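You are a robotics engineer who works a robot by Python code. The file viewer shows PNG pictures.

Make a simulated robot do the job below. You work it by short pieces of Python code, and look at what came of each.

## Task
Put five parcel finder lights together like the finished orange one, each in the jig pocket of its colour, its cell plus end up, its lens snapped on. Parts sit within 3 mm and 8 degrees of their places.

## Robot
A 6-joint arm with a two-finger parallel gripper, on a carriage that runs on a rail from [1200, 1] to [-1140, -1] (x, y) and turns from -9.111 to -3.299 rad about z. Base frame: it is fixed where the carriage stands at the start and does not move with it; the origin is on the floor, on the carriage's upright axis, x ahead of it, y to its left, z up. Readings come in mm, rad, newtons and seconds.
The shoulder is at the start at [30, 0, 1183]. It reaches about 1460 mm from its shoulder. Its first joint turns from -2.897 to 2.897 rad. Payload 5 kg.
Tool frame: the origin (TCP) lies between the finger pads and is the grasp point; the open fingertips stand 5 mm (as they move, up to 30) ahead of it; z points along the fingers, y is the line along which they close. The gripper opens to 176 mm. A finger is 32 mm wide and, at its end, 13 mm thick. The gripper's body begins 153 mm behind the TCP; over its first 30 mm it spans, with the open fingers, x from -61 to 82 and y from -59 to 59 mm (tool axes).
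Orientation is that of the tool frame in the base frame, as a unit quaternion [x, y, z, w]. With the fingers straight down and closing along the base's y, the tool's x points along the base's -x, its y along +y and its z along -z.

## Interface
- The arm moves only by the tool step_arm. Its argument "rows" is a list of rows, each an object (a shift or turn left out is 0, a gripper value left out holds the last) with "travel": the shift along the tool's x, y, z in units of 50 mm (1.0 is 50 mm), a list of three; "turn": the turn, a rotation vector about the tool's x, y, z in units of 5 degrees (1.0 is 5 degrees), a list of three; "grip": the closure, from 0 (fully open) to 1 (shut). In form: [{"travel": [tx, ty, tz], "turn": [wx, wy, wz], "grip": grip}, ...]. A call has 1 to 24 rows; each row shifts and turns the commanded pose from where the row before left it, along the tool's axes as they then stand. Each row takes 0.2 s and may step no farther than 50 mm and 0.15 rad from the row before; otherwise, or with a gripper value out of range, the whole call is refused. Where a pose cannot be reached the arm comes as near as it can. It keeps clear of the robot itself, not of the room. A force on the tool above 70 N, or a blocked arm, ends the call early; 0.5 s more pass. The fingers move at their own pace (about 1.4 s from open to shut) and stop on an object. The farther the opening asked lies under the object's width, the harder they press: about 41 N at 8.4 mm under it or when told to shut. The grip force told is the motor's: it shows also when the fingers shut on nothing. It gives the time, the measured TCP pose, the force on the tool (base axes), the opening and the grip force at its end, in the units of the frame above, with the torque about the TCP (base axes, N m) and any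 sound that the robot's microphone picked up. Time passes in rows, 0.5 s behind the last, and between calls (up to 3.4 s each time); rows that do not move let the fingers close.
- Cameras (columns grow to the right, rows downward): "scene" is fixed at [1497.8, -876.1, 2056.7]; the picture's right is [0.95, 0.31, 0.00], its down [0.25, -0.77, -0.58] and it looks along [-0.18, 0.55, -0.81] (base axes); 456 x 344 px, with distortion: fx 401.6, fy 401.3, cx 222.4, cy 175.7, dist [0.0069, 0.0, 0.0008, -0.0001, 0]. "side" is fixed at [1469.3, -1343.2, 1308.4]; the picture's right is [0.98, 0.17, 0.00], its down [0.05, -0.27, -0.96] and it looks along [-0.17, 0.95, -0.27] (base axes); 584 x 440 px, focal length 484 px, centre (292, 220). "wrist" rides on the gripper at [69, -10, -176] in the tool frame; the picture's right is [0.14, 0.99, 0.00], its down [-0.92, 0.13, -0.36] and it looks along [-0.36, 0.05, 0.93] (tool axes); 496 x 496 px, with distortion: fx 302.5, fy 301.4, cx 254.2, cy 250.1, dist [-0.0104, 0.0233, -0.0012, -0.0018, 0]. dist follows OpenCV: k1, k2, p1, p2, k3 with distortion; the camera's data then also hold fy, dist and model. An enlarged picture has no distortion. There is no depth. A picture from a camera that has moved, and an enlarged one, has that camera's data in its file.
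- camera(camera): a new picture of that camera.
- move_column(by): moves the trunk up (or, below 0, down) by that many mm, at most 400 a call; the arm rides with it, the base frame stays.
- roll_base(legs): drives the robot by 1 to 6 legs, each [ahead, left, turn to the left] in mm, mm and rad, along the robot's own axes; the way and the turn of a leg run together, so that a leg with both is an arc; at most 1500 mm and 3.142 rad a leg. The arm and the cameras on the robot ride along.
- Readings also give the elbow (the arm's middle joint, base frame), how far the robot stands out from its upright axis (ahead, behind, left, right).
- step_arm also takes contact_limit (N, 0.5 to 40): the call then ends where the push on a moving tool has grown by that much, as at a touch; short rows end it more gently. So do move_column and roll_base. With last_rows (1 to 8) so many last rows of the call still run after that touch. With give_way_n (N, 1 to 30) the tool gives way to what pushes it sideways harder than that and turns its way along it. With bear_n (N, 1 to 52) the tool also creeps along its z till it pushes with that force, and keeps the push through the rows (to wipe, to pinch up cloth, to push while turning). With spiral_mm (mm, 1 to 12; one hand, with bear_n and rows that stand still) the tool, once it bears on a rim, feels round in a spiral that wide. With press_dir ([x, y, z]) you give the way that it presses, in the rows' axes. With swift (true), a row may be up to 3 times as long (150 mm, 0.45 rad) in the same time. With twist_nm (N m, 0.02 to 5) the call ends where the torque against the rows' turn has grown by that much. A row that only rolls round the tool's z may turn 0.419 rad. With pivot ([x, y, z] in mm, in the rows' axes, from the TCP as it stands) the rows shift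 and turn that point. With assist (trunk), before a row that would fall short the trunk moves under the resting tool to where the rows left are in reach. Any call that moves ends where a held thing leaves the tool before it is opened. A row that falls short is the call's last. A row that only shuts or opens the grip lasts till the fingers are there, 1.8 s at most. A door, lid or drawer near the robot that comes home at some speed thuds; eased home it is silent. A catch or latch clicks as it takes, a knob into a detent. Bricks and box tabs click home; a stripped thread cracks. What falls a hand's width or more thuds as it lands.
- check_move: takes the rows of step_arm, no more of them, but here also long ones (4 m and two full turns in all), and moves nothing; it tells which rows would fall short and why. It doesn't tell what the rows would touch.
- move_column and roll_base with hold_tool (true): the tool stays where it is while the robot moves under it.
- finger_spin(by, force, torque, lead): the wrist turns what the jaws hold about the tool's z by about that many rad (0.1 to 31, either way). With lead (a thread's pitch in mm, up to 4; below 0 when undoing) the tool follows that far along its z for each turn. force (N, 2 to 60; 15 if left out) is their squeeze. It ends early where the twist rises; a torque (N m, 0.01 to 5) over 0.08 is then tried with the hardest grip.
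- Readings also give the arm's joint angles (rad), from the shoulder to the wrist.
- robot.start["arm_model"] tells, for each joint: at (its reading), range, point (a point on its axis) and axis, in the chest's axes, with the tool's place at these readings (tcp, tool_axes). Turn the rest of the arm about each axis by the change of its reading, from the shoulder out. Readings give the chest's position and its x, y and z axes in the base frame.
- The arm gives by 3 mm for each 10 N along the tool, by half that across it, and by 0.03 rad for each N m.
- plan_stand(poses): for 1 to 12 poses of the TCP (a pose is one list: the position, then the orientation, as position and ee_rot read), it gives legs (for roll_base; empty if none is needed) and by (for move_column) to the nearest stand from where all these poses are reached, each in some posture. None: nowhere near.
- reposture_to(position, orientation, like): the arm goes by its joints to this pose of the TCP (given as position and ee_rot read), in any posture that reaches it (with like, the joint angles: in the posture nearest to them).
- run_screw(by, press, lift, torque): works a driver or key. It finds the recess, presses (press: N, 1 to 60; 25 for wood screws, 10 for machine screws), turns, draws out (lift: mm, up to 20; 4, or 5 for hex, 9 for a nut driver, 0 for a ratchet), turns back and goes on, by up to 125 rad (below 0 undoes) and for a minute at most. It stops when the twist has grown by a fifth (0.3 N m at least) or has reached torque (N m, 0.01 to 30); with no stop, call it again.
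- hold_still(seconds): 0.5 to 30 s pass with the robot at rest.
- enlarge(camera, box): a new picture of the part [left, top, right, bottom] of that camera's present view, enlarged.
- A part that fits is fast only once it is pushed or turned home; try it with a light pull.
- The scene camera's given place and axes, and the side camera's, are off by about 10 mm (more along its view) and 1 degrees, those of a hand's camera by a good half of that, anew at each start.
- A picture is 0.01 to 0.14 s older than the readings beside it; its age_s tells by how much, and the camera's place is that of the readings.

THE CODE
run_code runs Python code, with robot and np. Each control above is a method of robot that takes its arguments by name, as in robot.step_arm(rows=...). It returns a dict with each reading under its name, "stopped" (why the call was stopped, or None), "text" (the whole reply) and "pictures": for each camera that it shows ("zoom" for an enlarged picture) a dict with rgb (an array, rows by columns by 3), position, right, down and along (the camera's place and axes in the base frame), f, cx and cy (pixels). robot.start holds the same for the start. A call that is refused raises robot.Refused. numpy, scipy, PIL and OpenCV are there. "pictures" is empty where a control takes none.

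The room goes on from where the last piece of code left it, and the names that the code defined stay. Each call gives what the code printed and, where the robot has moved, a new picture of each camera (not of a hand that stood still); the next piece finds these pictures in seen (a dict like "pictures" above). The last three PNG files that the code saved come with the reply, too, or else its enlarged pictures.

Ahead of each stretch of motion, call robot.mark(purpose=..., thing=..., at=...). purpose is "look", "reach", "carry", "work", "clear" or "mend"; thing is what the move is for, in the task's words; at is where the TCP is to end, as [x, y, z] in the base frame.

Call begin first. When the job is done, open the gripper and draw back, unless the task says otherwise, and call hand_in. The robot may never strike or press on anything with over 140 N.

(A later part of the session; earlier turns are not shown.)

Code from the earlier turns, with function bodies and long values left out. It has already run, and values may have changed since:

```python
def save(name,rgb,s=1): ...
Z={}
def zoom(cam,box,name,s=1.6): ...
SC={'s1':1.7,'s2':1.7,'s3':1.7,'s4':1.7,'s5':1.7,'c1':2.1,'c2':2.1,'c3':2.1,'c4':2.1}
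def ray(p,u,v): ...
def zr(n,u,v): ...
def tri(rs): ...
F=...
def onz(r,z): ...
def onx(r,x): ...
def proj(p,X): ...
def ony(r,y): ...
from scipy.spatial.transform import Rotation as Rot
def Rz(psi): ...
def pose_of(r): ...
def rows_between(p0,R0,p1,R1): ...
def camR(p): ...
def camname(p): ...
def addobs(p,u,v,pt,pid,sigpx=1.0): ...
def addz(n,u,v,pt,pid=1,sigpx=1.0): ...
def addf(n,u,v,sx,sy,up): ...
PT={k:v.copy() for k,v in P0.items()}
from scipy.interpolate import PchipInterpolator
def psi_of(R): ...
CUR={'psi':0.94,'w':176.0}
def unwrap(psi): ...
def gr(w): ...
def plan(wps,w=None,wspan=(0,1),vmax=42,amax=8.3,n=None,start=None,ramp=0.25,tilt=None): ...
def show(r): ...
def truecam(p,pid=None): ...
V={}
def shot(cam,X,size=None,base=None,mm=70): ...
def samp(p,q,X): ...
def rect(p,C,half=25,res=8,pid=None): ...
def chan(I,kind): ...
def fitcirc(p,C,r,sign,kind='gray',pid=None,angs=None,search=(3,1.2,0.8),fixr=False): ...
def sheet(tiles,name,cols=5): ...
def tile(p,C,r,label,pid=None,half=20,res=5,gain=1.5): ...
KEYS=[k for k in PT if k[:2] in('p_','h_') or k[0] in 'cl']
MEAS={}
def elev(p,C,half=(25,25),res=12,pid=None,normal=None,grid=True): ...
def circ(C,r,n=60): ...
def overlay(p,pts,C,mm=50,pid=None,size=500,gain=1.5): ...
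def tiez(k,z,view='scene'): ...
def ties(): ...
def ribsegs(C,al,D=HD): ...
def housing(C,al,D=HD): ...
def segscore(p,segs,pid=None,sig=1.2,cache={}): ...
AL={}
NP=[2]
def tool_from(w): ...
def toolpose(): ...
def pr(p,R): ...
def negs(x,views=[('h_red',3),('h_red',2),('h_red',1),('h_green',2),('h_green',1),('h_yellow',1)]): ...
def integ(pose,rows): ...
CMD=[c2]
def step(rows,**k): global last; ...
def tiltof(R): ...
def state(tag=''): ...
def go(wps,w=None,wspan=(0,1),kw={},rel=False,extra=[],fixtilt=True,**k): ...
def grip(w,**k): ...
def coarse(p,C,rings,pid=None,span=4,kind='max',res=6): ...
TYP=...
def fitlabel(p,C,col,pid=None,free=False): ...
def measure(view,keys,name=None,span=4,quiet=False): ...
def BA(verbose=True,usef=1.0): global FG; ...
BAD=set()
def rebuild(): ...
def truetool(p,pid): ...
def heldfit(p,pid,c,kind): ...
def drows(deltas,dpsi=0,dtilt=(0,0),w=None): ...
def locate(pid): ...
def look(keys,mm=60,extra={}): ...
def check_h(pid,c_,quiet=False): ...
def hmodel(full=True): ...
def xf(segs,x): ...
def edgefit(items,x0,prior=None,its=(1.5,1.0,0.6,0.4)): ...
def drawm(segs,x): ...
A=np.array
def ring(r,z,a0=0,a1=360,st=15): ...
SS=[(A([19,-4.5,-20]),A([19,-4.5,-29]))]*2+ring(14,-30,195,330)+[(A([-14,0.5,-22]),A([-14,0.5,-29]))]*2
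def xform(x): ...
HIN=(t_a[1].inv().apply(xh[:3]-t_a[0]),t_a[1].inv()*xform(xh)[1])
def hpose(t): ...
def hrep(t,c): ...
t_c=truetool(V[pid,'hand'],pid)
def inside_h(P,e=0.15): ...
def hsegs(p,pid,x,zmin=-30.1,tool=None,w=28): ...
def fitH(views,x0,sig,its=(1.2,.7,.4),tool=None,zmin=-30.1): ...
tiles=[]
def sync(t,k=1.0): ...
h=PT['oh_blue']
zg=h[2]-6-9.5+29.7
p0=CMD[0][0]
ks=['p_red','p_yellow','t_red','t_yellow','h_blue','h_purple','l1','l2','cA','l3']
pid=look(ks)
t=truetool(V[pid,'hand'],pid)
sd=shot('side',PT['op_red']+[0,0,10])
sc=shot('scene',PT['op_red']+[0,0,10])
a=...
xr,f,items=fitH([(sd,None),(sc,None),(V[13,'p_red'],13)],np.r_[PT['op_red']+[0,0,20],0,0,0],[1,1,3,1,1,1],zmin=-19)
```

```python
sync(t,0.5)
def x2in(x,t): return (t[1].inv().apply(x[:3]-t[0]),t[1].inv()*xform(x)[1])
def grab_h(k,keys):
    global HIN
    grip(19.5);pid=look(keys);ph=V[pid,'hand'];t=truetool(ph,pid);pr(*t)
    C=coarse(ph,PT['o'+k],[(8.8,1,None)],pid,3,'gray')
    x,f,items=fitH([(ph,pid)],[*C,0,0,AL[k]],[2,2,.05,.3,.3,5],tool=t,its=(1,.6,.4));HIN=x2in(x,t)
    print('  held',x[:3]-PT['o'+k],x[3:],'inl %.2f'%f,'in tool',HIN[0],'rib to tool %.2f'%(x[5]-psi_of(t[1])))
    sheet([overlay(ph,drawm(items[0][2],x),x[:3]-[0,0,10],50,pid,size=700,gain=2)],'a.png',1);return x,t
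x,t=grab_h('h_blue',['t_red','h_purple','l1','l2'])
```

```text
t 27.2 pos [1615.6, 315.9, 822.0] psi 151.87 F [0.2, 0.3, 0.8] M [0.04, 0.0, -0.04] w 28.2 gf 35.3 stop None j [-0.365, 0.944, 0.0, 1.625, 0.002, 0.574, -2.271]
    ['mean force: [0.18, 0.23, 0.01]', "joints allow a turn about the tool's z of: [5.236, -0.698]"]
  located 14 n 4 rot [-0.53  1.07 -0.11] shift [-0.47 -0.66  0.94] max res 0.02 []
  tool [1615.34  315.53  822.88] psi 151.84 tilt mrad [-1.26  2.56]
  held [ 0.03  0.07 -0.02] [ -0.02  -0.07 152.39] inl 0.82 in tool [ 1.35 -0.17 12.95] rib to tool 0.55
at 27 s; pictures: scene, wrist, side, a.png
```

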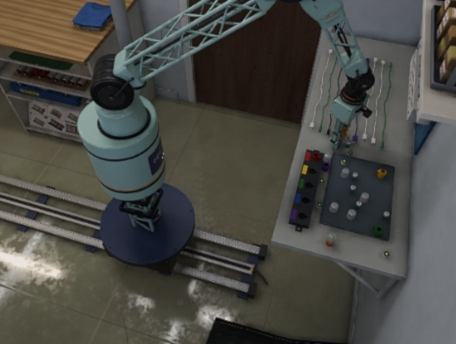

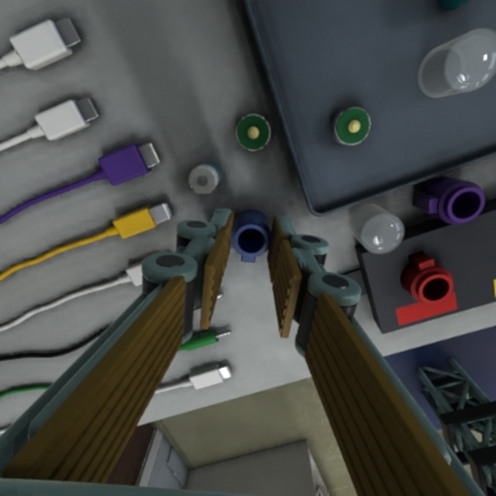

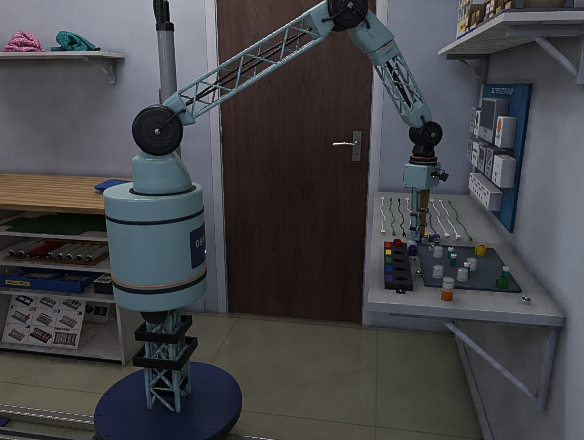

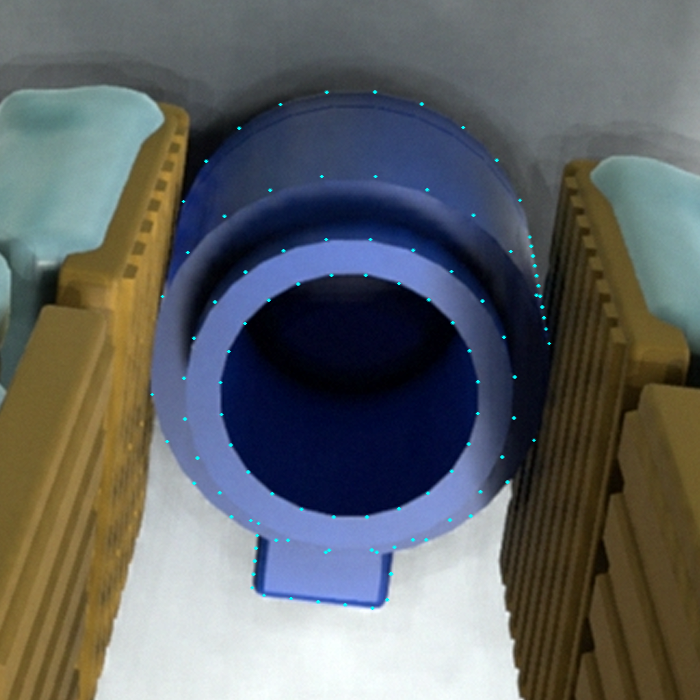

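```python
def plan(wps,w=None,wspan=(0,1),vmax=40,amax=8.3,n=None,start=None,tilt=None):
    p,R=start; ps=unwrap(psi_of(R))
    W=np.array([[*p,ps]]+[list(q) for q in wps],float)
    cost=lambda D: np.maximum(np.linalg.norm(np.diff(D[:,:3],axis=0),axis=1)/vmax,np.abs(np.diff(D[:,3]))/amax)+1e-9
    s=np.r_[0,np.cumsum(cost(W))]
    f=PchipInterpolator(s,W) if len(W)>2 else (lambda t: W[0]+np.outer(t/s[-1],W[1]-W[0]))
    t=np.linspace(0,s[-1],800);c=np.r_[0,np.cumsum(cost(f(t)))]
    for head,tail in (([.25,.6],[.7,.45,.25,.08]),([.3,.7],[.65,.3,.1]),([.4],[.6,.2]),([.5],[.5])):
        m=max(0,int(np.ceil(c[-1]-sum(head)-sum(tail))));wt=np.array(head+[1]*m+tail)
        if len(wt)<=(n or 24): break
    N=len(wt);u=np.cumsum(wt)/wt.sum(); Q=f(np.interp(u*c[-1],c,t))
    E0=(R*Rz(ps).inv()).as_rotvec(); E1=np.zeros(3) if tilt is None else np.array(tilt,float)
    rows=[];pp,RR=p,R
    for i,q in enumerate(Q):
        R1=Rot.from_rotvec(E0+(E1-E0)*u[i])*Rz(q[3]); row=rows_between(pp,RR,q[:3],R1); pp,RR=q[:3],R1
        if w is not None:
            k=np.clip(((i+1)/N-wspan[0])/(wspan[1]-wspan[0]),0,1)
            if k>0: row['grip']=gr(CUR['w']+(w-CUR['w'])*k)
        rows.append(row)
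    return rows,Q
def arc(tgt,psi,zt,up=None,dn=None,frac=(0.12,0.93)):
    "waypoints: straight up to height zt, across, straight down"
    p=CMD[0][0];ps=unwrap(psi_of(CMD[0][1]));tgt=np.array(tgt,float);d=tgt-p;L=np.hypot(*d[:2]);e=min(4,L*0.04)/L
    a=p+d*e;a[2]=up or zt-10;b=tgt-d*e*0.5;b[2]=dn or zt-10;m=(p+tgt)/2;m[2]=zt
    return [[*a,ps+(psi-ps)*frac[0]],[*m,ps+(psi-ps)*(frac[0]+frac[1])/2],[*b,ps+(psi-ps)*frac[1]],[*tgt,psi]]
def carry_h(c,psi_guess,hover=4.5):
    rel=(HIN[1]).apply([1,0,0]);v=Rz(0).apply(rel);ps=0.1-np.degrees(np.arctan2(v[1],v[0]));ps+=360*np.round((psi_guess-ps)/360)
    tgt=PT['op_'+c]+[0,0,hover]-Rz(ps).apply(HIN[0]+HIN[1].apply([0,0,-30]))
    robot.mark(purpose='carry',thing=c+' housing',at=[float(tgt[0]),float(tgt[1]),float(tgt[2]-hover-10)])
    return go(arc(tgt,ps,884,up=870,dn=866,frac=(0.1,0.95)))
def hlook(c,keys,pic=True):
    pid=look(keys);ph=V[pid,'hand'];t=truetool(ph,pid);pr(*t);x0=hpose(t)
    x,f,items=fitH([(ph,pid)],x0,[1,1,.05,.3,.3,2],tool=t,its=(.8,.5,.4),zmin=-30.1-min(0,x0[2]-30-PT['op_'+c][2]))
    b=xf([(A([0,0,-30.]),A([19,0,-30.]))],x)[0];foot=b[0]-PT['op_'+c]
    print('  foot',foot,'rib y %.2f'%(b[1]-PT['op_'+c])[1],'angles',x[3:],'slip',(x-x0),'inl %.2f'%f)
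    if pic:
        sd=shot('side',PT['op_'+c]+[0,0,10])
        sheet([overlay(ph,drawm(items[0][2],x)+[circ(PT['op_'+c],14.45)],x[:3]-[0,0,15],55,pid,size=500,gain=2),overlay(sd,drawm(SS,x),x[:3]-[0,0,25],50,gain=2.5,size=500)],'a.png',2)
    return foot,x,t
sync(t,0.5)
carry_h('blue',0)
KB=['p_green','p_purple','t_blue','t_green','t_purple','p_yellow','t_yellow','l4','l3']
foot,x,t=hlook('blue',KB)
```

```text
t 32.2 pos [1546.5, -5.5, 845.9] psi -0.23 F [0.0, -0.2, -0.4] M [-0.01, -0.03, 0.02] w 28.2 gf 35.8 stop None j [0.024, 0.806, 0.0, 1.96, -0.009, 0.375, 0.005]
    ["joints allow a turn about the tool's z of: [2.967, -2.967]"]
   rest [1547.83   -5.19  846.12] psi -0.44 tilt [-4.27 -0.87] | minus cmd [ 1.82 -0.13  0.72] [-4.27 -0.87  0.15]
   err [ 1.82 -0.13  0.72] 0.01 23 rows
  located 15 n 9 rot [0.13 2.23 0.36] shift [-1.01  0.17  0.56] max res 0.10 []
  tool [1546.43   -4.97  846.53] psi -0.42 tilt mrad [-4.13  1.36]
  foot [ 0.21 -0.05  5.63] rib y -0.19 angles [-0.3   0.32 -0.42] slip [-0.04 -0.01 -0.01  0.09  0.22 -0.55] inl 0.74
at 32 s; pictures: scene, wrist, side, a.png
```

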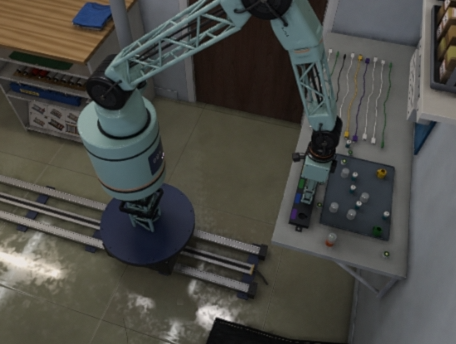

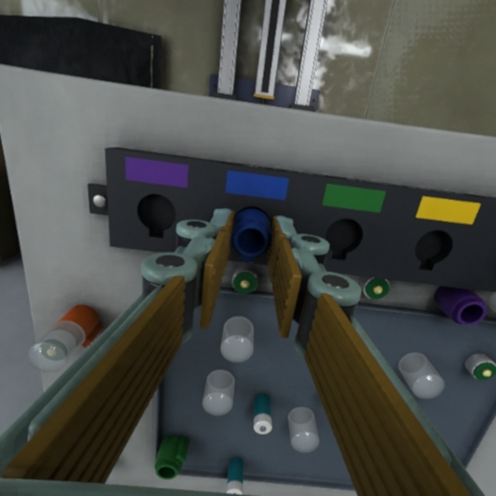

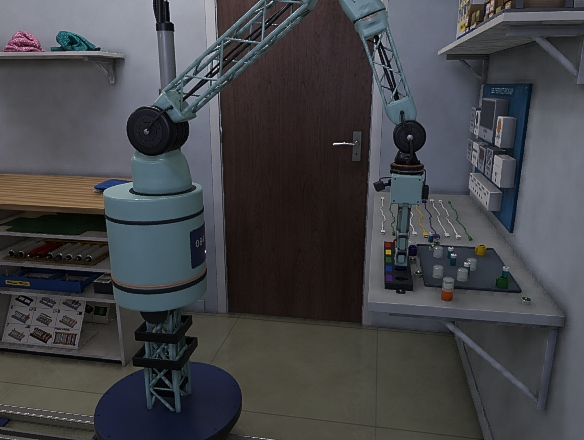

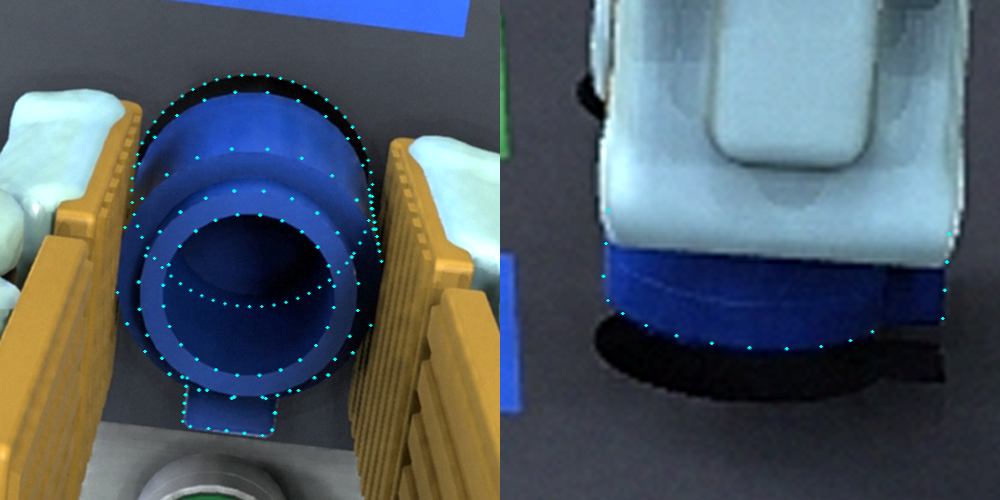

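```python
def tz(n,u,v):
    s=SC[n]; return ray(truecam(Z[n]),(u+.5)/s-.5,(v+.5)/s-.5)
for i in range(1,6):
    X,e=tri([tz(*f) for f in F['dome%d'%i]]);PT['od%d'%i]=X;print(i,X,e)
pid=NP[0]
for k in ('d2','d3','d4','d5'): V[pid,k]=shot('wrist',PT['o'+k]-[0,0,14],base=V[pid,'base'],mm=75)
PL=pid
sync(t,0.5)
step(drows([[-foot[0],-foot[1],-2.2],[0,0,-1.7],[0,0,-(foot[2]-0.8-3.9)]]))
foot,x,t=hlook('blue',KB)
```

```text
1 [1589.52  229.88  809.9 ] [np.float64(0.039818439376007195), np.float64(0.03981843937600762)]
2 [1669.5   170.07  812.64] [np.float64(0.2729069621455413), np.float64(0.27290696214539506)]
3 [1650.88   -4.73  813.34] [np.float64(0.22578952760477425), np.float64(0.22578952760506052)]
4 [1715.6   -16.23  813.49] [np.float64(0.32249196239427685), np.float64(0.32249196239461897)]
5 [1754.8    73.95  813.29] [np.float64(0.38854646361445494), np.float64(0.3885464636146887)]
t 33.1 pos [1546.0, -5.1, 841.0] psi -0.23 F [0.2, 0.1, 0.4] M [-0.02, 0.01, 0.0] w 28.2 gf 35.3 stop None j [0.024, 0.813, 0.0, 1.96, -0.009, 0.37, 0.003]
    ["joints allow a turn about the tool's z of: [2.967, -2.967]"]
  located 16 n 9 rot [ 0.    0.71 -2.2 ] shift [-0.17  0.23  0.57] max res 0.06 []
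  tool [1546.29   -4.9   841.48] psi -0.33 tilt mrad [-4.18  2.23]
  foot [ 0.07 -0.01  0.57] rib y -0.13 angles [-0.35  0.29 -0.36] slip [-0.04 -0.   -0.01  0.04  0.14 -0.59] inl 0.78
at 33 s; pictures: scene, wrist, side, a.png
```

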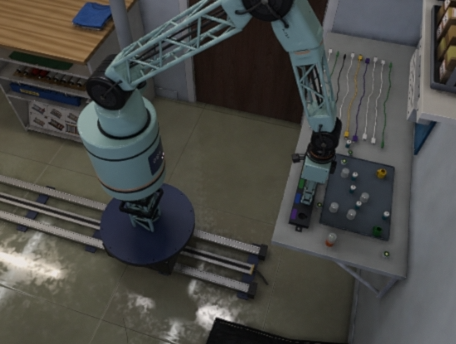

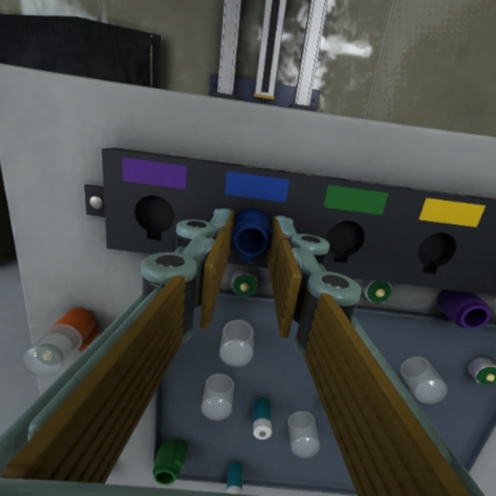

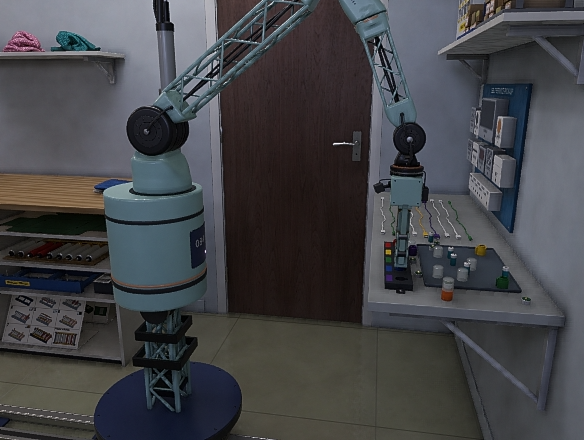

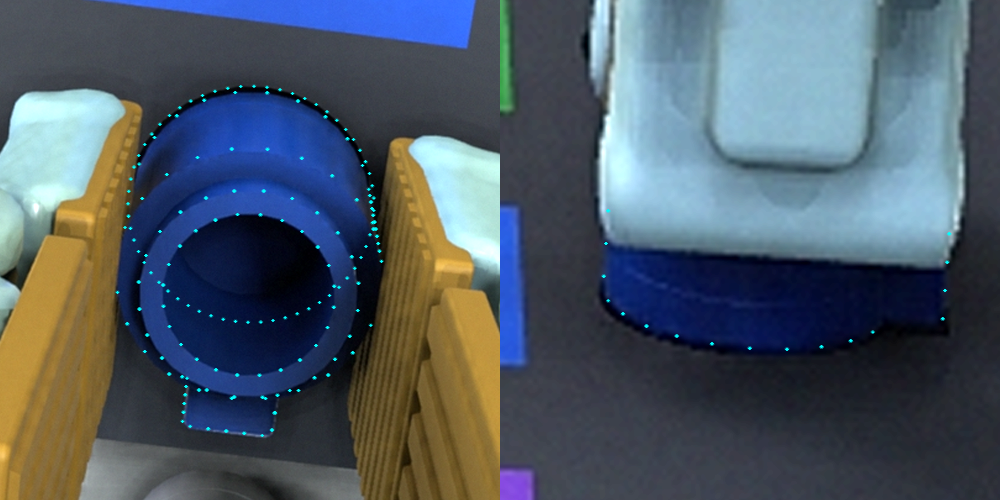

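```python
def down(ds,dxy=(0,0),**k):
    rows=drows([[dxy[0]*(i==0),dxy[1]*(i==0),-d] for i,d in enumerate(ds)]);return step(rows,**k)
r=down([.5,.8,1.4,2.3,2.5,1.7,1.0,0.7,0.6,0.6],contact_limit=2.5)
foot,x,t=hlook('blue',KB)
```

```text
t 35.6 pos [1546.7, -6.3, 830.4] psi -0.23 F [0.6, -0.3, 0.2] M [-0.01, -0.01, -0.02] w 28.2 gf 36.0 stop stopped in row 10: the force on the tool changed by as much as was asked; the commanded pose now lies on the row's line, as far along as the tool got j [0.024, 0.826, 0.0, 1.963, -0.002, 0.346, -0.003]
    ["joints allow a turn about the tool's z of: [2.967, -2.967]", "stopped in row 10: the force on the tool changed by as much as was asked; the commanded pose now lies on the row's line, as far along as the tool got"]
  located 17 n 9 rot [ 0.56  0.51 -0.47] shift [-0.52 -0.19  0.33] max res 0.06 []
  tool [1546.7    -4.83  831.14] psi -0.34 tilt mrad [-1.79 -3.2 ]
  foot [ 1.17  0.14 -9.77] rib y 0.09 angles [-0.3  -0.81 -0.15] slip [ 0.01  0.01 -0.01 -0.04 -0.65 -0.36] inl 0.82
at 36 s; pictures: scene, wrist, side, a.png
```

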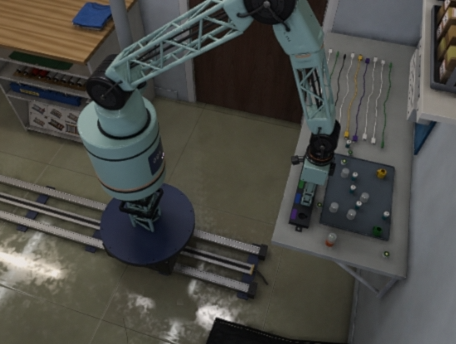

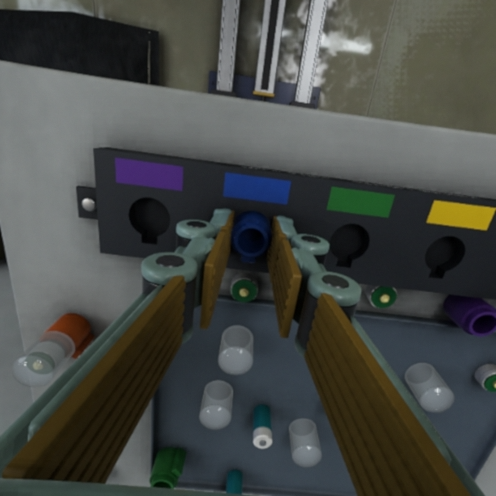

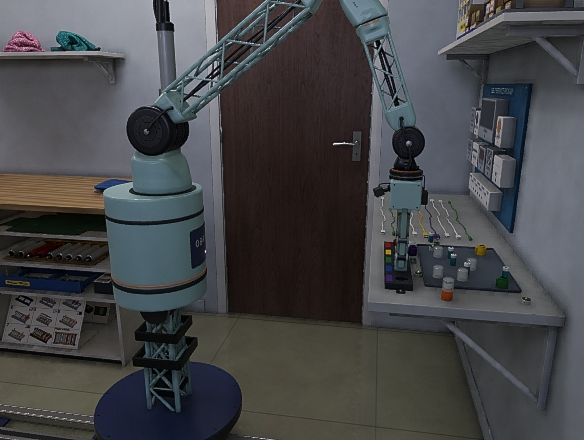

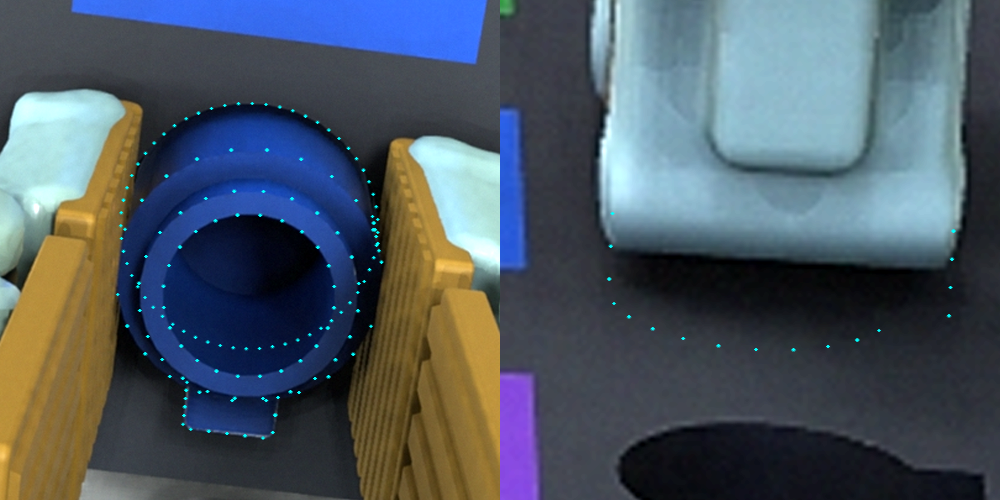

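```python
def release(thing,w):
    p=CMD[0][0];robot.mark(purpose='clear',thing=thing,at=[float(p[0]),float(p[1]),float(p[2]+35)]);return grip(w)
def reach(thing,tgt,psi,zt=878,up=None,dn=None,w=None,vmax=40,wspan=(0.25,0.7),frac=(0.1,1.0),**k):
    robot.mark(purpose='reach',thing=thing,at=[float(v) for v in tgt])
    return go(arc(tgt,psi,zt,up=up,dn=dn,frac=frac),w=w,wspan=wspan,vmax=vmax,**k)
sync(t,1.0)
release('blue housing',38)
h=PT['oh_yellow'];zg=h[2]-6-9.5+29.7+0.7
r=reach('yellow housing',[h[0],h[1],zg],-19,zt=880,up=866,dn=866,vmax=36)
ks=['h_yellow','cB','cC','l2','l1','cA','cD','cE']
pid=look(ks);measure(pid,ks,'m.png');t=truetool(V[pid,'hand'],pid);pr(*t);print('yellow in tool',t[1].inv().apply(h-t[0]))
```

```text
t 36.4 pos [1546.7, -6.2, 830.4] psi -0.23 F [-0.3, 0.3, -0.6] M [-0.02, 0.0, 0.01] w 37.4 gf 0.0 stop None j [0.024, 0.827, 0.0, 1.963, -0.002, 0.346, -0.003]
    ['mean force: [-0.2, 0.01, 0.4]', "joints allow a turn about the tool's z of: [2.967, -2.967]"]
t 40.1 pos [1809.0, 211.4, 829.8] psi -19.11 F [-0.7, 0.0, -0.3] M [0.0, -0.01, 0.01] w 37.4 gf 0.1 stop None j [-0.197, 1.124, 0.0, 1.127, -0.003, 0.89, 0.548]
    ["joints allow a turn about the tool's z of: [2.443, -3.491]"]
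   rest [1809.8   211.92  829.42] psi -19.11 tilt [-3.48 -1.07] | minus cmd [0.68 0.56 0.58] [-3.48 -1.07 -1.86]
   err [0.68 0.56 0.58] -0.11 16 rows
  located 18 n 1 rot [ 0.08  0.5  -0.01] shift [-1.16  0.12 -0.3 ] max res 0.00 []
18 h_yellow d [0.01 0.  ] r 8.81 rms 0.03 inl 0.99
18 cB d [0.46 0.18] r 8.42 rms 0.07 inl 0.74
18 cC d [ 0.41 -0.07] r 8.27 rms 0.16 inl 0.53
  tool [1808.56  212.06  829.09] psi -19.11 tilt mrad [-3.4  -0.56]
yellow in tool [-0.74 -0.42 15.14]
at 40 s; pictures: scene, wrist, side, m.png
```

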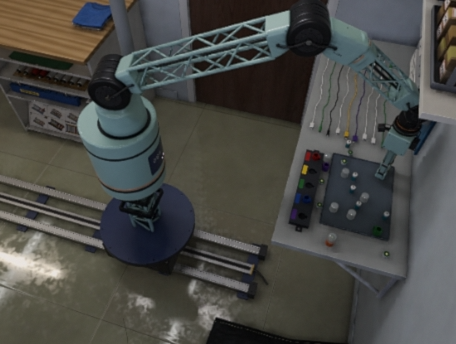

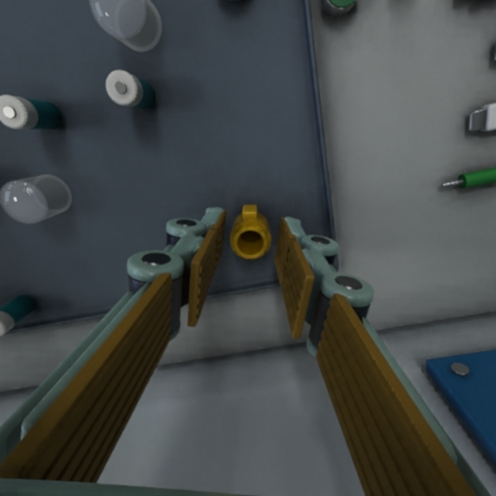

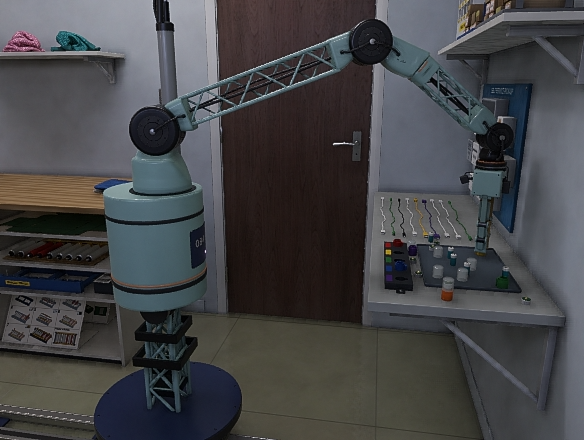

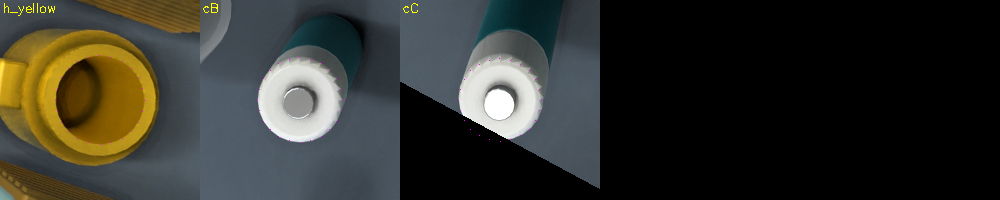

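```python
def farangs(p,pid,C,half=88):
    d=C-truecam(p,pid)['position'];a0=np.degrees(np.arctan2(d[1],d[0]));return np.arange(a0-half,a0+half+1,3)
for v,k in [(18,'cB'),(3,'cD'),(3,'cE'),(4,'cE'),(13,'cA'),(1,'cB'),(1,'cC'),('scene','cB')]:
    p=V[v,k];pid_=v if isinstance(v,int) else None;an=farangs(p,pid_,PT['o'+k])
    o=fitcirc(p,coarse(p,PT['o'+k],[(8.45,-1,an)],pid_,3,'min'),8.45,-1,'min',pid_,an,search=(.8,.6));print(v,k,o[0]-PT['o'+k],np.round(o[1:],2))
RC=8.45
def measure(view,keys,name=None,span=4,quiet=False):
    tiles=[];out={}
    for k in keys:
        p=V.get((view,k))
        if p is None: continue
        pid=view if isinstance(view,int) else None
        if k[0]=='t': o=fitlabel(p,PT['o'+k],k[2:],pid)
        else:
            r,sg,kind,angs=TYP[k[0]]
            if k[0]=='c': angs=farangs(p,pid,PT['o'+k]);r=RC
            o=fitcirc(p,coarse(p,PT['o'+k],[(r,sg,angs)],pid,span,kind),r,sg,kind,pid,angs,search=(1.0,0.7),fixr=k[0]=='c')
        if o is None: MEAS.pop((view,k),None);continue
        MEAS[view,k]=(proj(truecam(p,pid),o[0])[0],o[1],o[2],o[3]);out[k]=o
        if not quiet: print(view,k,'d',(o[0]-PT['o'+k])[:2],'r %.2f rms %.2f inl %.2f'%o[1:])
        if name: tiles.append(tile(p,o[0],o[1] if np.isfinite(o[1]) else 1,k,pid))
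    if name and tiles: sheet(tiles,name)
    return out
for (v,k) in list(V):
    if k[0]=='c' and len(k)==2 and V[v,k] is not None and v!='side': measure(v,[k],span=3 if v!=2 else 2,quiet=True)
BAD|={('side',k) for k in KEYS if k[0] in 'cl'}|{(v,'p_red') for v in range(6,40)}
rebuild();s=BA()
for k in KEYS: print(k,PT['o'+k],end='; ')
```

```text
18 cB [0.49 0.19 0.  ] [8.44 0.02 1.  ]
3 cD [-0.03  0.11  0.  ] [8.37 0.07 1.  ]
3 cE [0.08 0.03 0.  ] [8.44 0.03 1.  ]
4 cE [-0.03  0.    0.  ] [8.46 0.03 1.  ]
13 cA [0.61 0.42 0.  ] [8.   0.13 0.93]
1 cB [0.23 0.19 0.  ] [8.36 0.07 1.  ]
1 cC [0.18 0.13 0.  ] [8.41 0.06 1.  ]
scene cB [0.03 0.2  0.  ] [8.41 0.06 1.  ]
wrist [-0.21 -0.08  0.14] [2.66 1.24 2.19] rms mm 0.02
scene [0.87 0.04 0.32] [ -3.89  -2.06 -24.71] rms mm 0.06
side [ 0.21 -0.17 -0.2 ] [-0.08 -2.89 -0.13] rms mm 0.39
FG [ 16.    89.53   5.07 -37.32] rms 0.47
big [('side', None, 'ft1', array([0.2, 1.3])), ('side', None, 'ft0', array([0.6, 1.1]))]
pose 13 [0.06 0.66 0.2 ] [-0.93 -0.1   0.6 ]
pose 14 [-0.17  0.58  0.26] [-0.97 -0.04  0.57]
pose 15 [0.13 1.02 1.12] [-0.75  0.26  0.  ]
pose 16 [ 0.08 -0.19 -1.38] [0.17 0.29 0.02]
pose 17 [ 0.51 -0.33  0.3 ] [-0.15 -0.1  -0.2 ]
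pose 18 [-0.09  0.35  0.05] [-0.62 -0.13 -0.01]
p_red [1544.25  210.9   799.11]; p_yellow [1544.31  138.9   799.1 ]; p_green [1544.38   66.91  799.12]; p_blue [1544.45   -5.08  799.1 ]; p_purple [1544.52  -77.07  799.11]; cA [1663.16  328.41  813.67]; cB [1706.6   161.09  817.67]; cC [1706.7    97.02  817.67]; cD [1735.25   30.06  817.67]; cE [1836.19   14.19  817.67]; l1 [1678.06  290.99  792.02]; l2 [1660.15  232.02  795.98]; l3 [1589.33  108.93  792.03]; l4 [1598.44   -4.03  792.01]; l5 [1853.47 -135.22  792.01]; h_blue [1616.75  315.17  811.19]; h_purple [1592.21  180.96  811.19]; h_yellow [1809.26  211.34  815.24]; h_green [1814.47  -58.78  815.24]; h_red [1811.46 -112.08  811.2 ];
at 40 s; pictures: none, as the robot has not moved
```

```python
BAD|={(v,k) for (v,k) in MEAS if v in (8,9,10,11,12,14,16,17)}|{(13,'cA')}
rebuild();s=BA(usef=2.5)
for k in KEYS: print(k,PT['o'+k],end='; ')
print()
x,t=grab_h('h_yellow',['cB','cC','h_yellow'])
```

```text
wrist [-0.15 -0.06  0.08] [2.59 1.48 3.31] rms mm 0.02
scene [0.89 0.02 0.3 ] [ -2.97  -0.83 -23.85] rms mm 0.06
side [ 0.21 -0.2  -0.2 ] [ 1.02 -2.05  0.02] rms mm 0.12
FG [ 15.85  89.12   5.3  -36.97] rms 0.46
big [('side', None, 'ft1', array([-0.3,  0.4]))]
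pose 4 [ 0.26 -0.38 -1.11] [ 0.75 -0.07  0.15]
pose 6 [ 0.59 -0.29  0.45] [ 0.01  0.72 -1.28]
pose 7 [-0.67 -0.28 -0.78] [ 1.19 -0.22  0.41]
pose 13 [-0.19  0.62  0.05] [-0.4  -0.14  0.69]
pose 15 [0.21 0.6  0.4 ] [-0.9   0.24  0.01]
pose 18 [ 0.02  0.4  -0.06] [-0.86  0.06  0.03]
p_red [1544.49  210.88  798.13]; p_yellow [1544.59  138.89  798.15]; p_green [1544.7    66.91  798.13]; p_blue [1544.8    -5.08  798.13]; p_purple [1544.91  -77.07  798.13]; cA [1663.29  328.43  812.73]; cB [1706.82  161.09  816.73]; cC [1706.94   97.02  816.73]; cD [1735.5    30.1   816.74]; cE [1836.4    14.27  816.73]; l1 [1678.22  291.13  791.01]; l2 [1660.35  232.09  795.  ]; l3 [1589.61  108.93  791.02]; l4 [1598.79   -4.01  791.02]; l5 [1853.83 -135.05  791.01]; h_blue [1616.88  315.25  810.22]; h_purple [1592.43  180.96  810.21]; h_yellow [1809.45  211.46  814.23]; h_green [1814.81  -58.64  814.23]; h_red [1811.84 -111.94  810.22]; 
t 40.8 pos [1809.0, 211.4, 829.8] psi -19.11 F [0.2, -0.4, -0.3] M [0.01, -0.01, 0.0] w 27.3 gf 31.0 stop None j [-0.197, 1.124, 0.0, 1.127, -0.003, 0.89, 0.548]
    ['mean force: [-0.11, 0.08, -0.16]', "joints allow a turn about the tool's z of: [2.443, -3.491]"]
  located 19 n 1 rot [-0.02  0.38 -0.13] shift [-0.86  0.02  0.12] max res 0.00 []
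  tool [1808.91  211.93  829.43] psi -19.11 tilt mrad [-3.46 -0.87]
  held [ 0.07  0.15 -0.01] [ -0.02  -0.06 170.53] inl 0.84 in tool [-0.64 -0.07 15.21] rib to tool 189.64
at 41 s; pictures: scene, wrist, side, a.png
```

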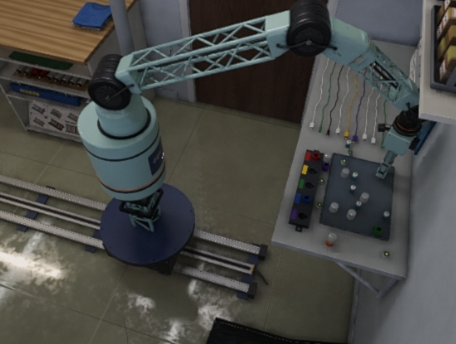

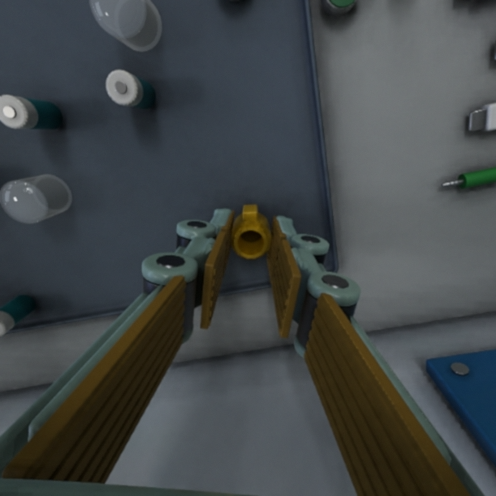

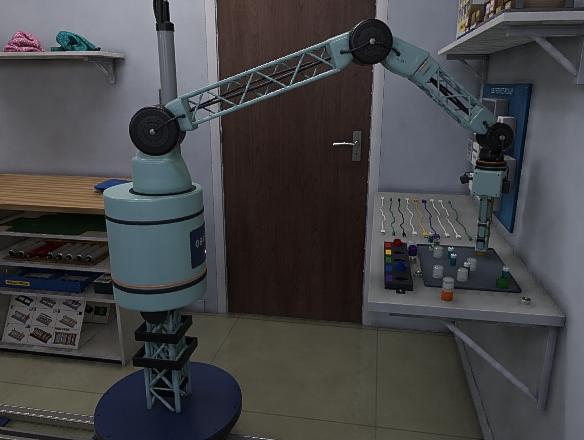

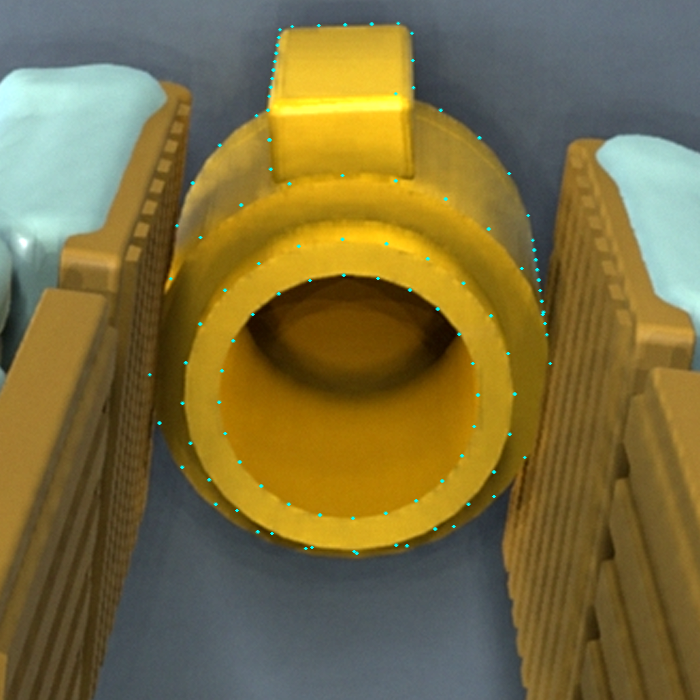

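```python
def carry_h(c,psi_guess,hover=4.5,zt=884,up=870,dn=866,frac=(0.1,0.95),**k):
    rel=(HIN[1]).apply([1,0,0]);v=Rz(0).apply(rel);ps=0.1-np.degrees(np.arctan2(v[1],v[0]));ps+=360*np.round((psi_guess-ps)/360)
    tgt=PT['op_'+c]+[0,0,hover]-Rz(ps).apply(HIN[0]+HIN[1].apply([0,0,-30]))
    robot.mark(purpose='carry',thing=c+' housing',at=[float(tgt[0]),float(tgt[1]),float(tgt[2]-hover-10)])
    return go(arc(tgt,ps,zt,up=up,dn=dn,frac=frac),**k)
sync(t,0.5)
carry_h('yellow',170,hover=6,zt=888,up=876,dn=874,frac=(0.12,0.88),amax=8.45)
KY=['p_green','t_green','t_red','t_yellow','t_blue','h_purple','l3','l4','l2']
foot,x,t=hlook('yellow',KY)
```

```text
t 46.1 pos [1544.8, 138.0, 847.8] psi 170.48 F [-0.7, -0.6, 0.0] M [0.0, 0.03, 0.01] w 27.3 gf 31.9 stop None j [-0.175, 0.81, 0.0, 1.936, 0.0, 0.393, -2.786]
    ["joints allow a turn about the tool's z of: [5.76, -0.175]"]
   rest [1543.34  137.5   847.85] psi 170.46 tilt [ 1.5  -0.75] | minus cmd [-1.8  -1.32 -1.51] [ 1.5  -0.75  0.05]
   err [-1.8  -1.32 -1.51] 0.00 24 rows
  located 20 n 7 rot [ 0.5   0.25 -1.68] shift [ 0.59  0.72 -0.2 ] max res 0.05 []
  tool [1543.9   138.42  847.67] psi 170.36 tilt mrad [ 2.   -0.51]
  foot [-1.27 -0.31  4.31] rib y -0.30 angles [-0.07 -0.12  0.03] slip [-0.02 -0.01 -0.    0.02  0.05  0.03] inl 0.83
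at 46 s; pictures: scene, wrist, side, a.png
```

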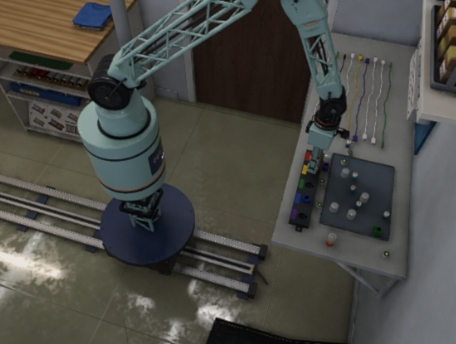

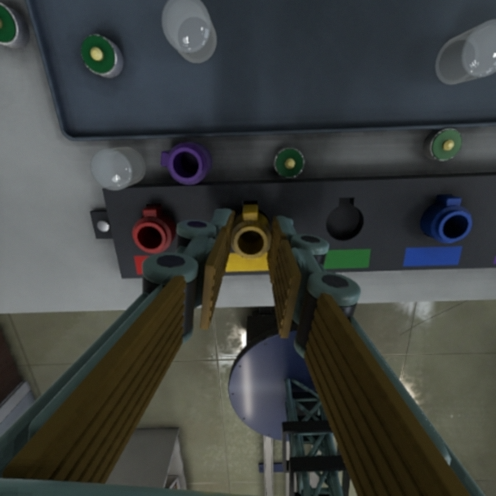

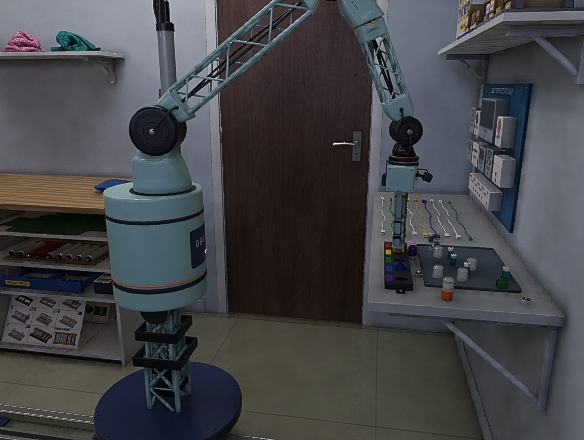

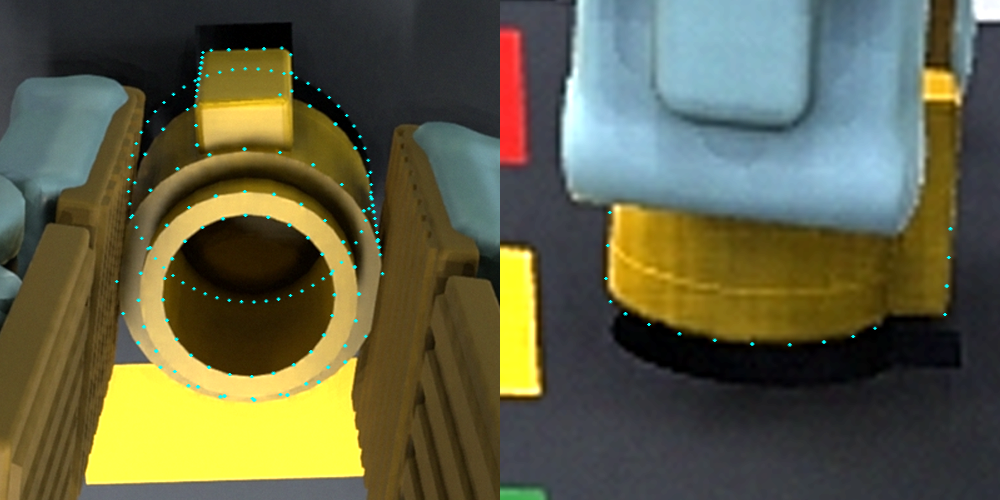

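```python
sync(t,0.5)
step(drows([[0.9,0.2,-1.6],[0,0,-1.3],[0,0,-0.8]]))
foot,x,t=hlook('yellow',KY)
```

```text
t 47.0 pos [1545.6, 138.4, 844.4] psi 170.48 F [-0.6, 0.2, -0.5] M [-0.01, 0.06, 0.02] w 27.3 gf 31.9 stop None j [-0.175, 0.817, 0.0, 1.932, 0.002, 0.391, -2.784]
    ["joints allow a turn about the tool's z of: [5.76, -0.175]"]
  located 21 n 7 rot [ 0.51 -0.39 -0.16] shift [ 1.44 -0.28 -1.35] max res 0.10 []
  tool [1545.51  139.07  844.02] psi 170.31 tilt mrad [ 1.28 -2.  ]
  foot [0.39 0.25 0.65] rib y 0.28 angles [-0.2  -0.18  0.1 ] slip [-0.03 -0.02 -0.01 -0.07  0.07  0.15] inl 0.84
at 47 s; pictures: scene, wrist, side, a.png
```

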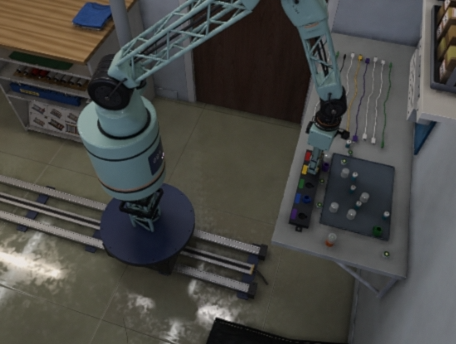

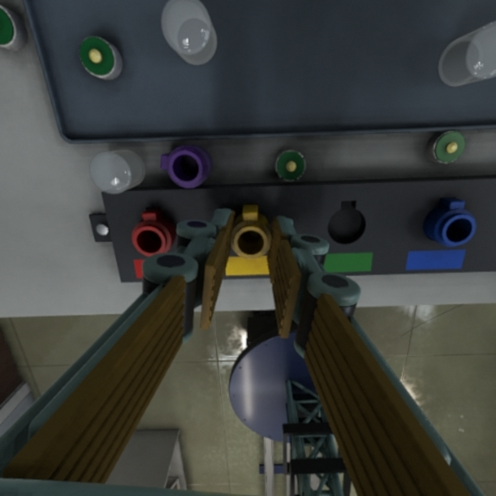

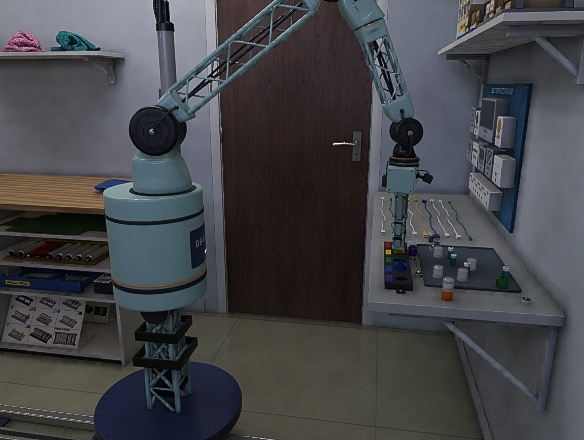

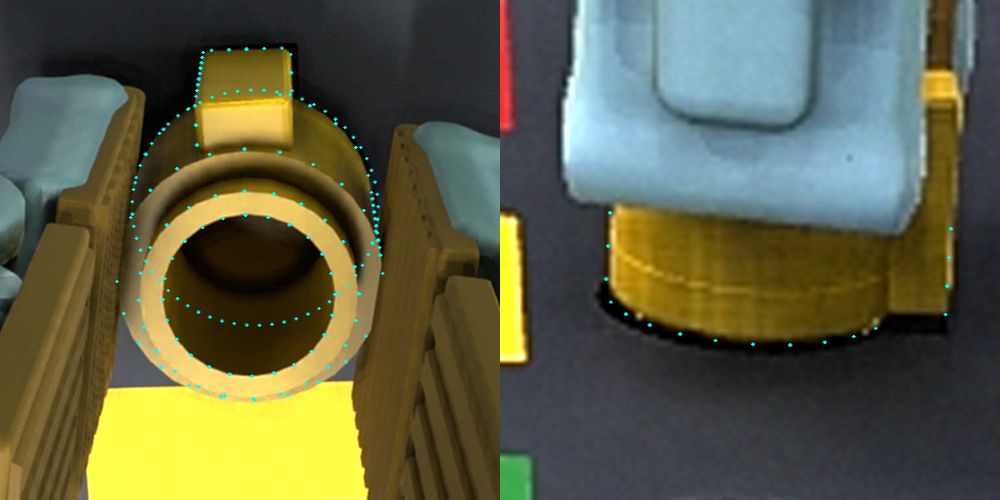

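```python
r=step(drows([[-0.25,-0.1,-0.1],[0,0,-.4],[0,0,-.5],[0,0,-.7],[0,0,-1.3],[0,0,-2.3],[0,0,-2.5],[0,0,-1.7],[0,0,-1.0],[0,0,-.6],[0,0,-.5]]),contact_limit=2.5)
foot,x,t=hlook('yellow',KY)
```

```text
t 49.3 pos [1545.0, 137.8, 834.3] psi 170.48 F [-0.7, 0.8, 1.0] M [-0.02, -0.01, -0.03] w 27.3 gf 31.7 stop None j [-0.173, 0.831, 0.0, 1.932, 0.002, 0.375, -2.786]
    ["joints allow a turn about the tool's z of: [5.76, -0.175]"]
  located 22 n 7 rot [ 1.41 -0.24 -1.71] shift [ 1.58  0.14 -0.06] max res 0.06 []
  tool [1545.6   138.42  833.59] psi 170.32 tilt mrad [ 2.12 -2.23]
  foot [-0.54 -0.14 -9.75] rib y -0.18 angles [ 0.26  1.7  -0.14] slip [-0.07 -0.02  0.    0.35  1.97 -0.1 ] inl 0.90
at 49 s; pictures: scene, wrist, side, a.png
```

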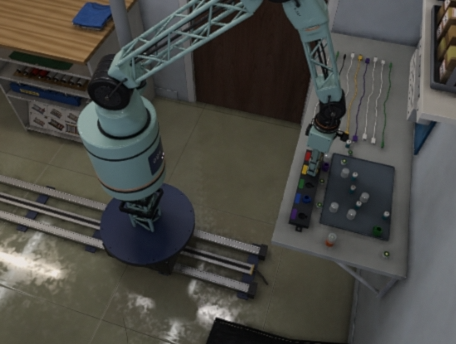

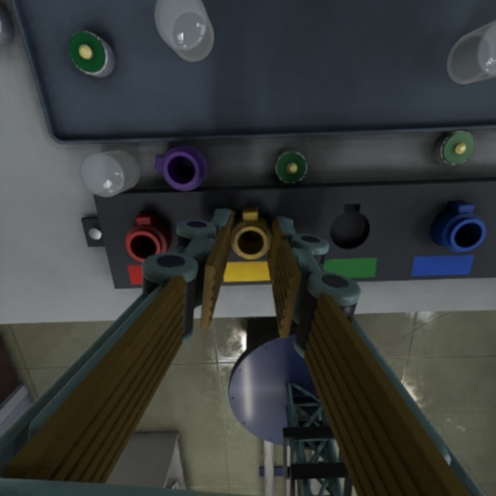

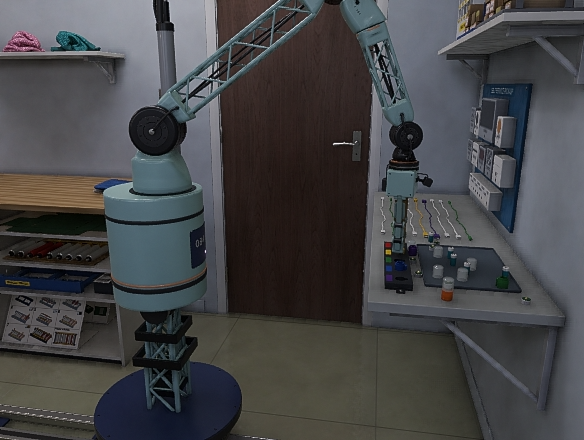

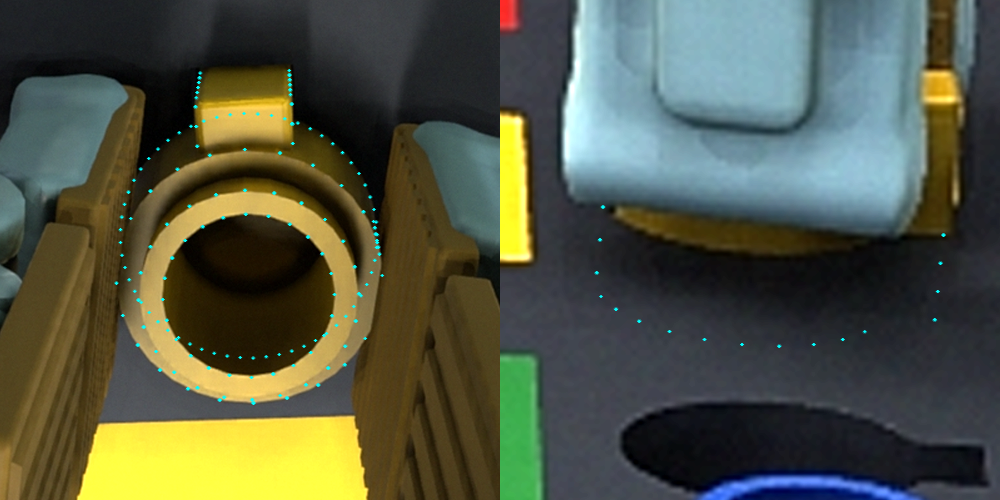

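```python
sync(t,0.7)
release('yellow housing',38)
h=PT['oh_green'];zg=h[2]-6-9.5+29.7-0.5
r=reach('green housing',[h[0],h[1],zg],130,zt=880,up=868,dn=864,vmax=36)
ks=['h_green','cE','cD','l5','cC']
pid=look(ks);measure(pid,ks,'m.png');t=truetool(V[pid,'hand'],pid);pr(*t);print('green in tool',t[1].inv().apply(h-t[0]))
```

```text
t 49.9 pos [1546.9, 138.3, 832.4] psi 170.48 F [0.0, 0.4, 0.2] M [-0.02, 0.03, 0.02] w 37.5 gf 0.0 stop None j [-0.173, 0.833, 0.0, 1.932, 0.002, 0.375, -2.786]
    ['mean force: [-0.12, -0.12, 0.29]', "joints allow a turn about the tool's z of: [5.76, -0.175]"]
t 53.4 pos [1814.7, -57.2, 827.2] psi 130.56 F [-0.5, 0.1, -0.9] M [0.03, 0.0, -0.03] w 37.5 gf 0.0 stop None j [0.079, 1.105, 0.0, 1.182, 0.005, 0.859, -2.342]
    ["joints allow a turn about the tool's z of: [5.236, -0.524]"]
   rest [1814.2   -57.08  827.24] psi 130.52 tilt [5.13 1.82] | minus cmd [-0.61  1.56 -0.69] [5.14 1.8  9.06]
   err [-0.61  1.56 -0.69] 0.52 15 rows
  located 23 n 4 rot [ 1.19  0.82 -1.78] shift [ 0.53 -1.12 -0.85] max res 0.35 ['h_green']
23 h_green d [-0.15  0.41] r 8.80 rms 0.02 inl 1.00
23 cE d [-2.68 -0.03] r 8.45 rms 0.19 inl 0.32
23 cD d [ 0.16 -0.17] r 8.45 rms 0.04 inl 0.98
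23 l5 d [-0.01 -0.05] r 10.10 rms 0.02 inl 1.00
23 cC d [-0.02  0.03] r 8.45 rms 0.10 inl 0.97
  tool [1814.67  -57.9   826.49] psi 130.42 tilt mrad [6.33 2.64]
green in tool [ 0.73  0.4  12.25]
at 53 s; pictures: scene, wrist, side, m.png
```

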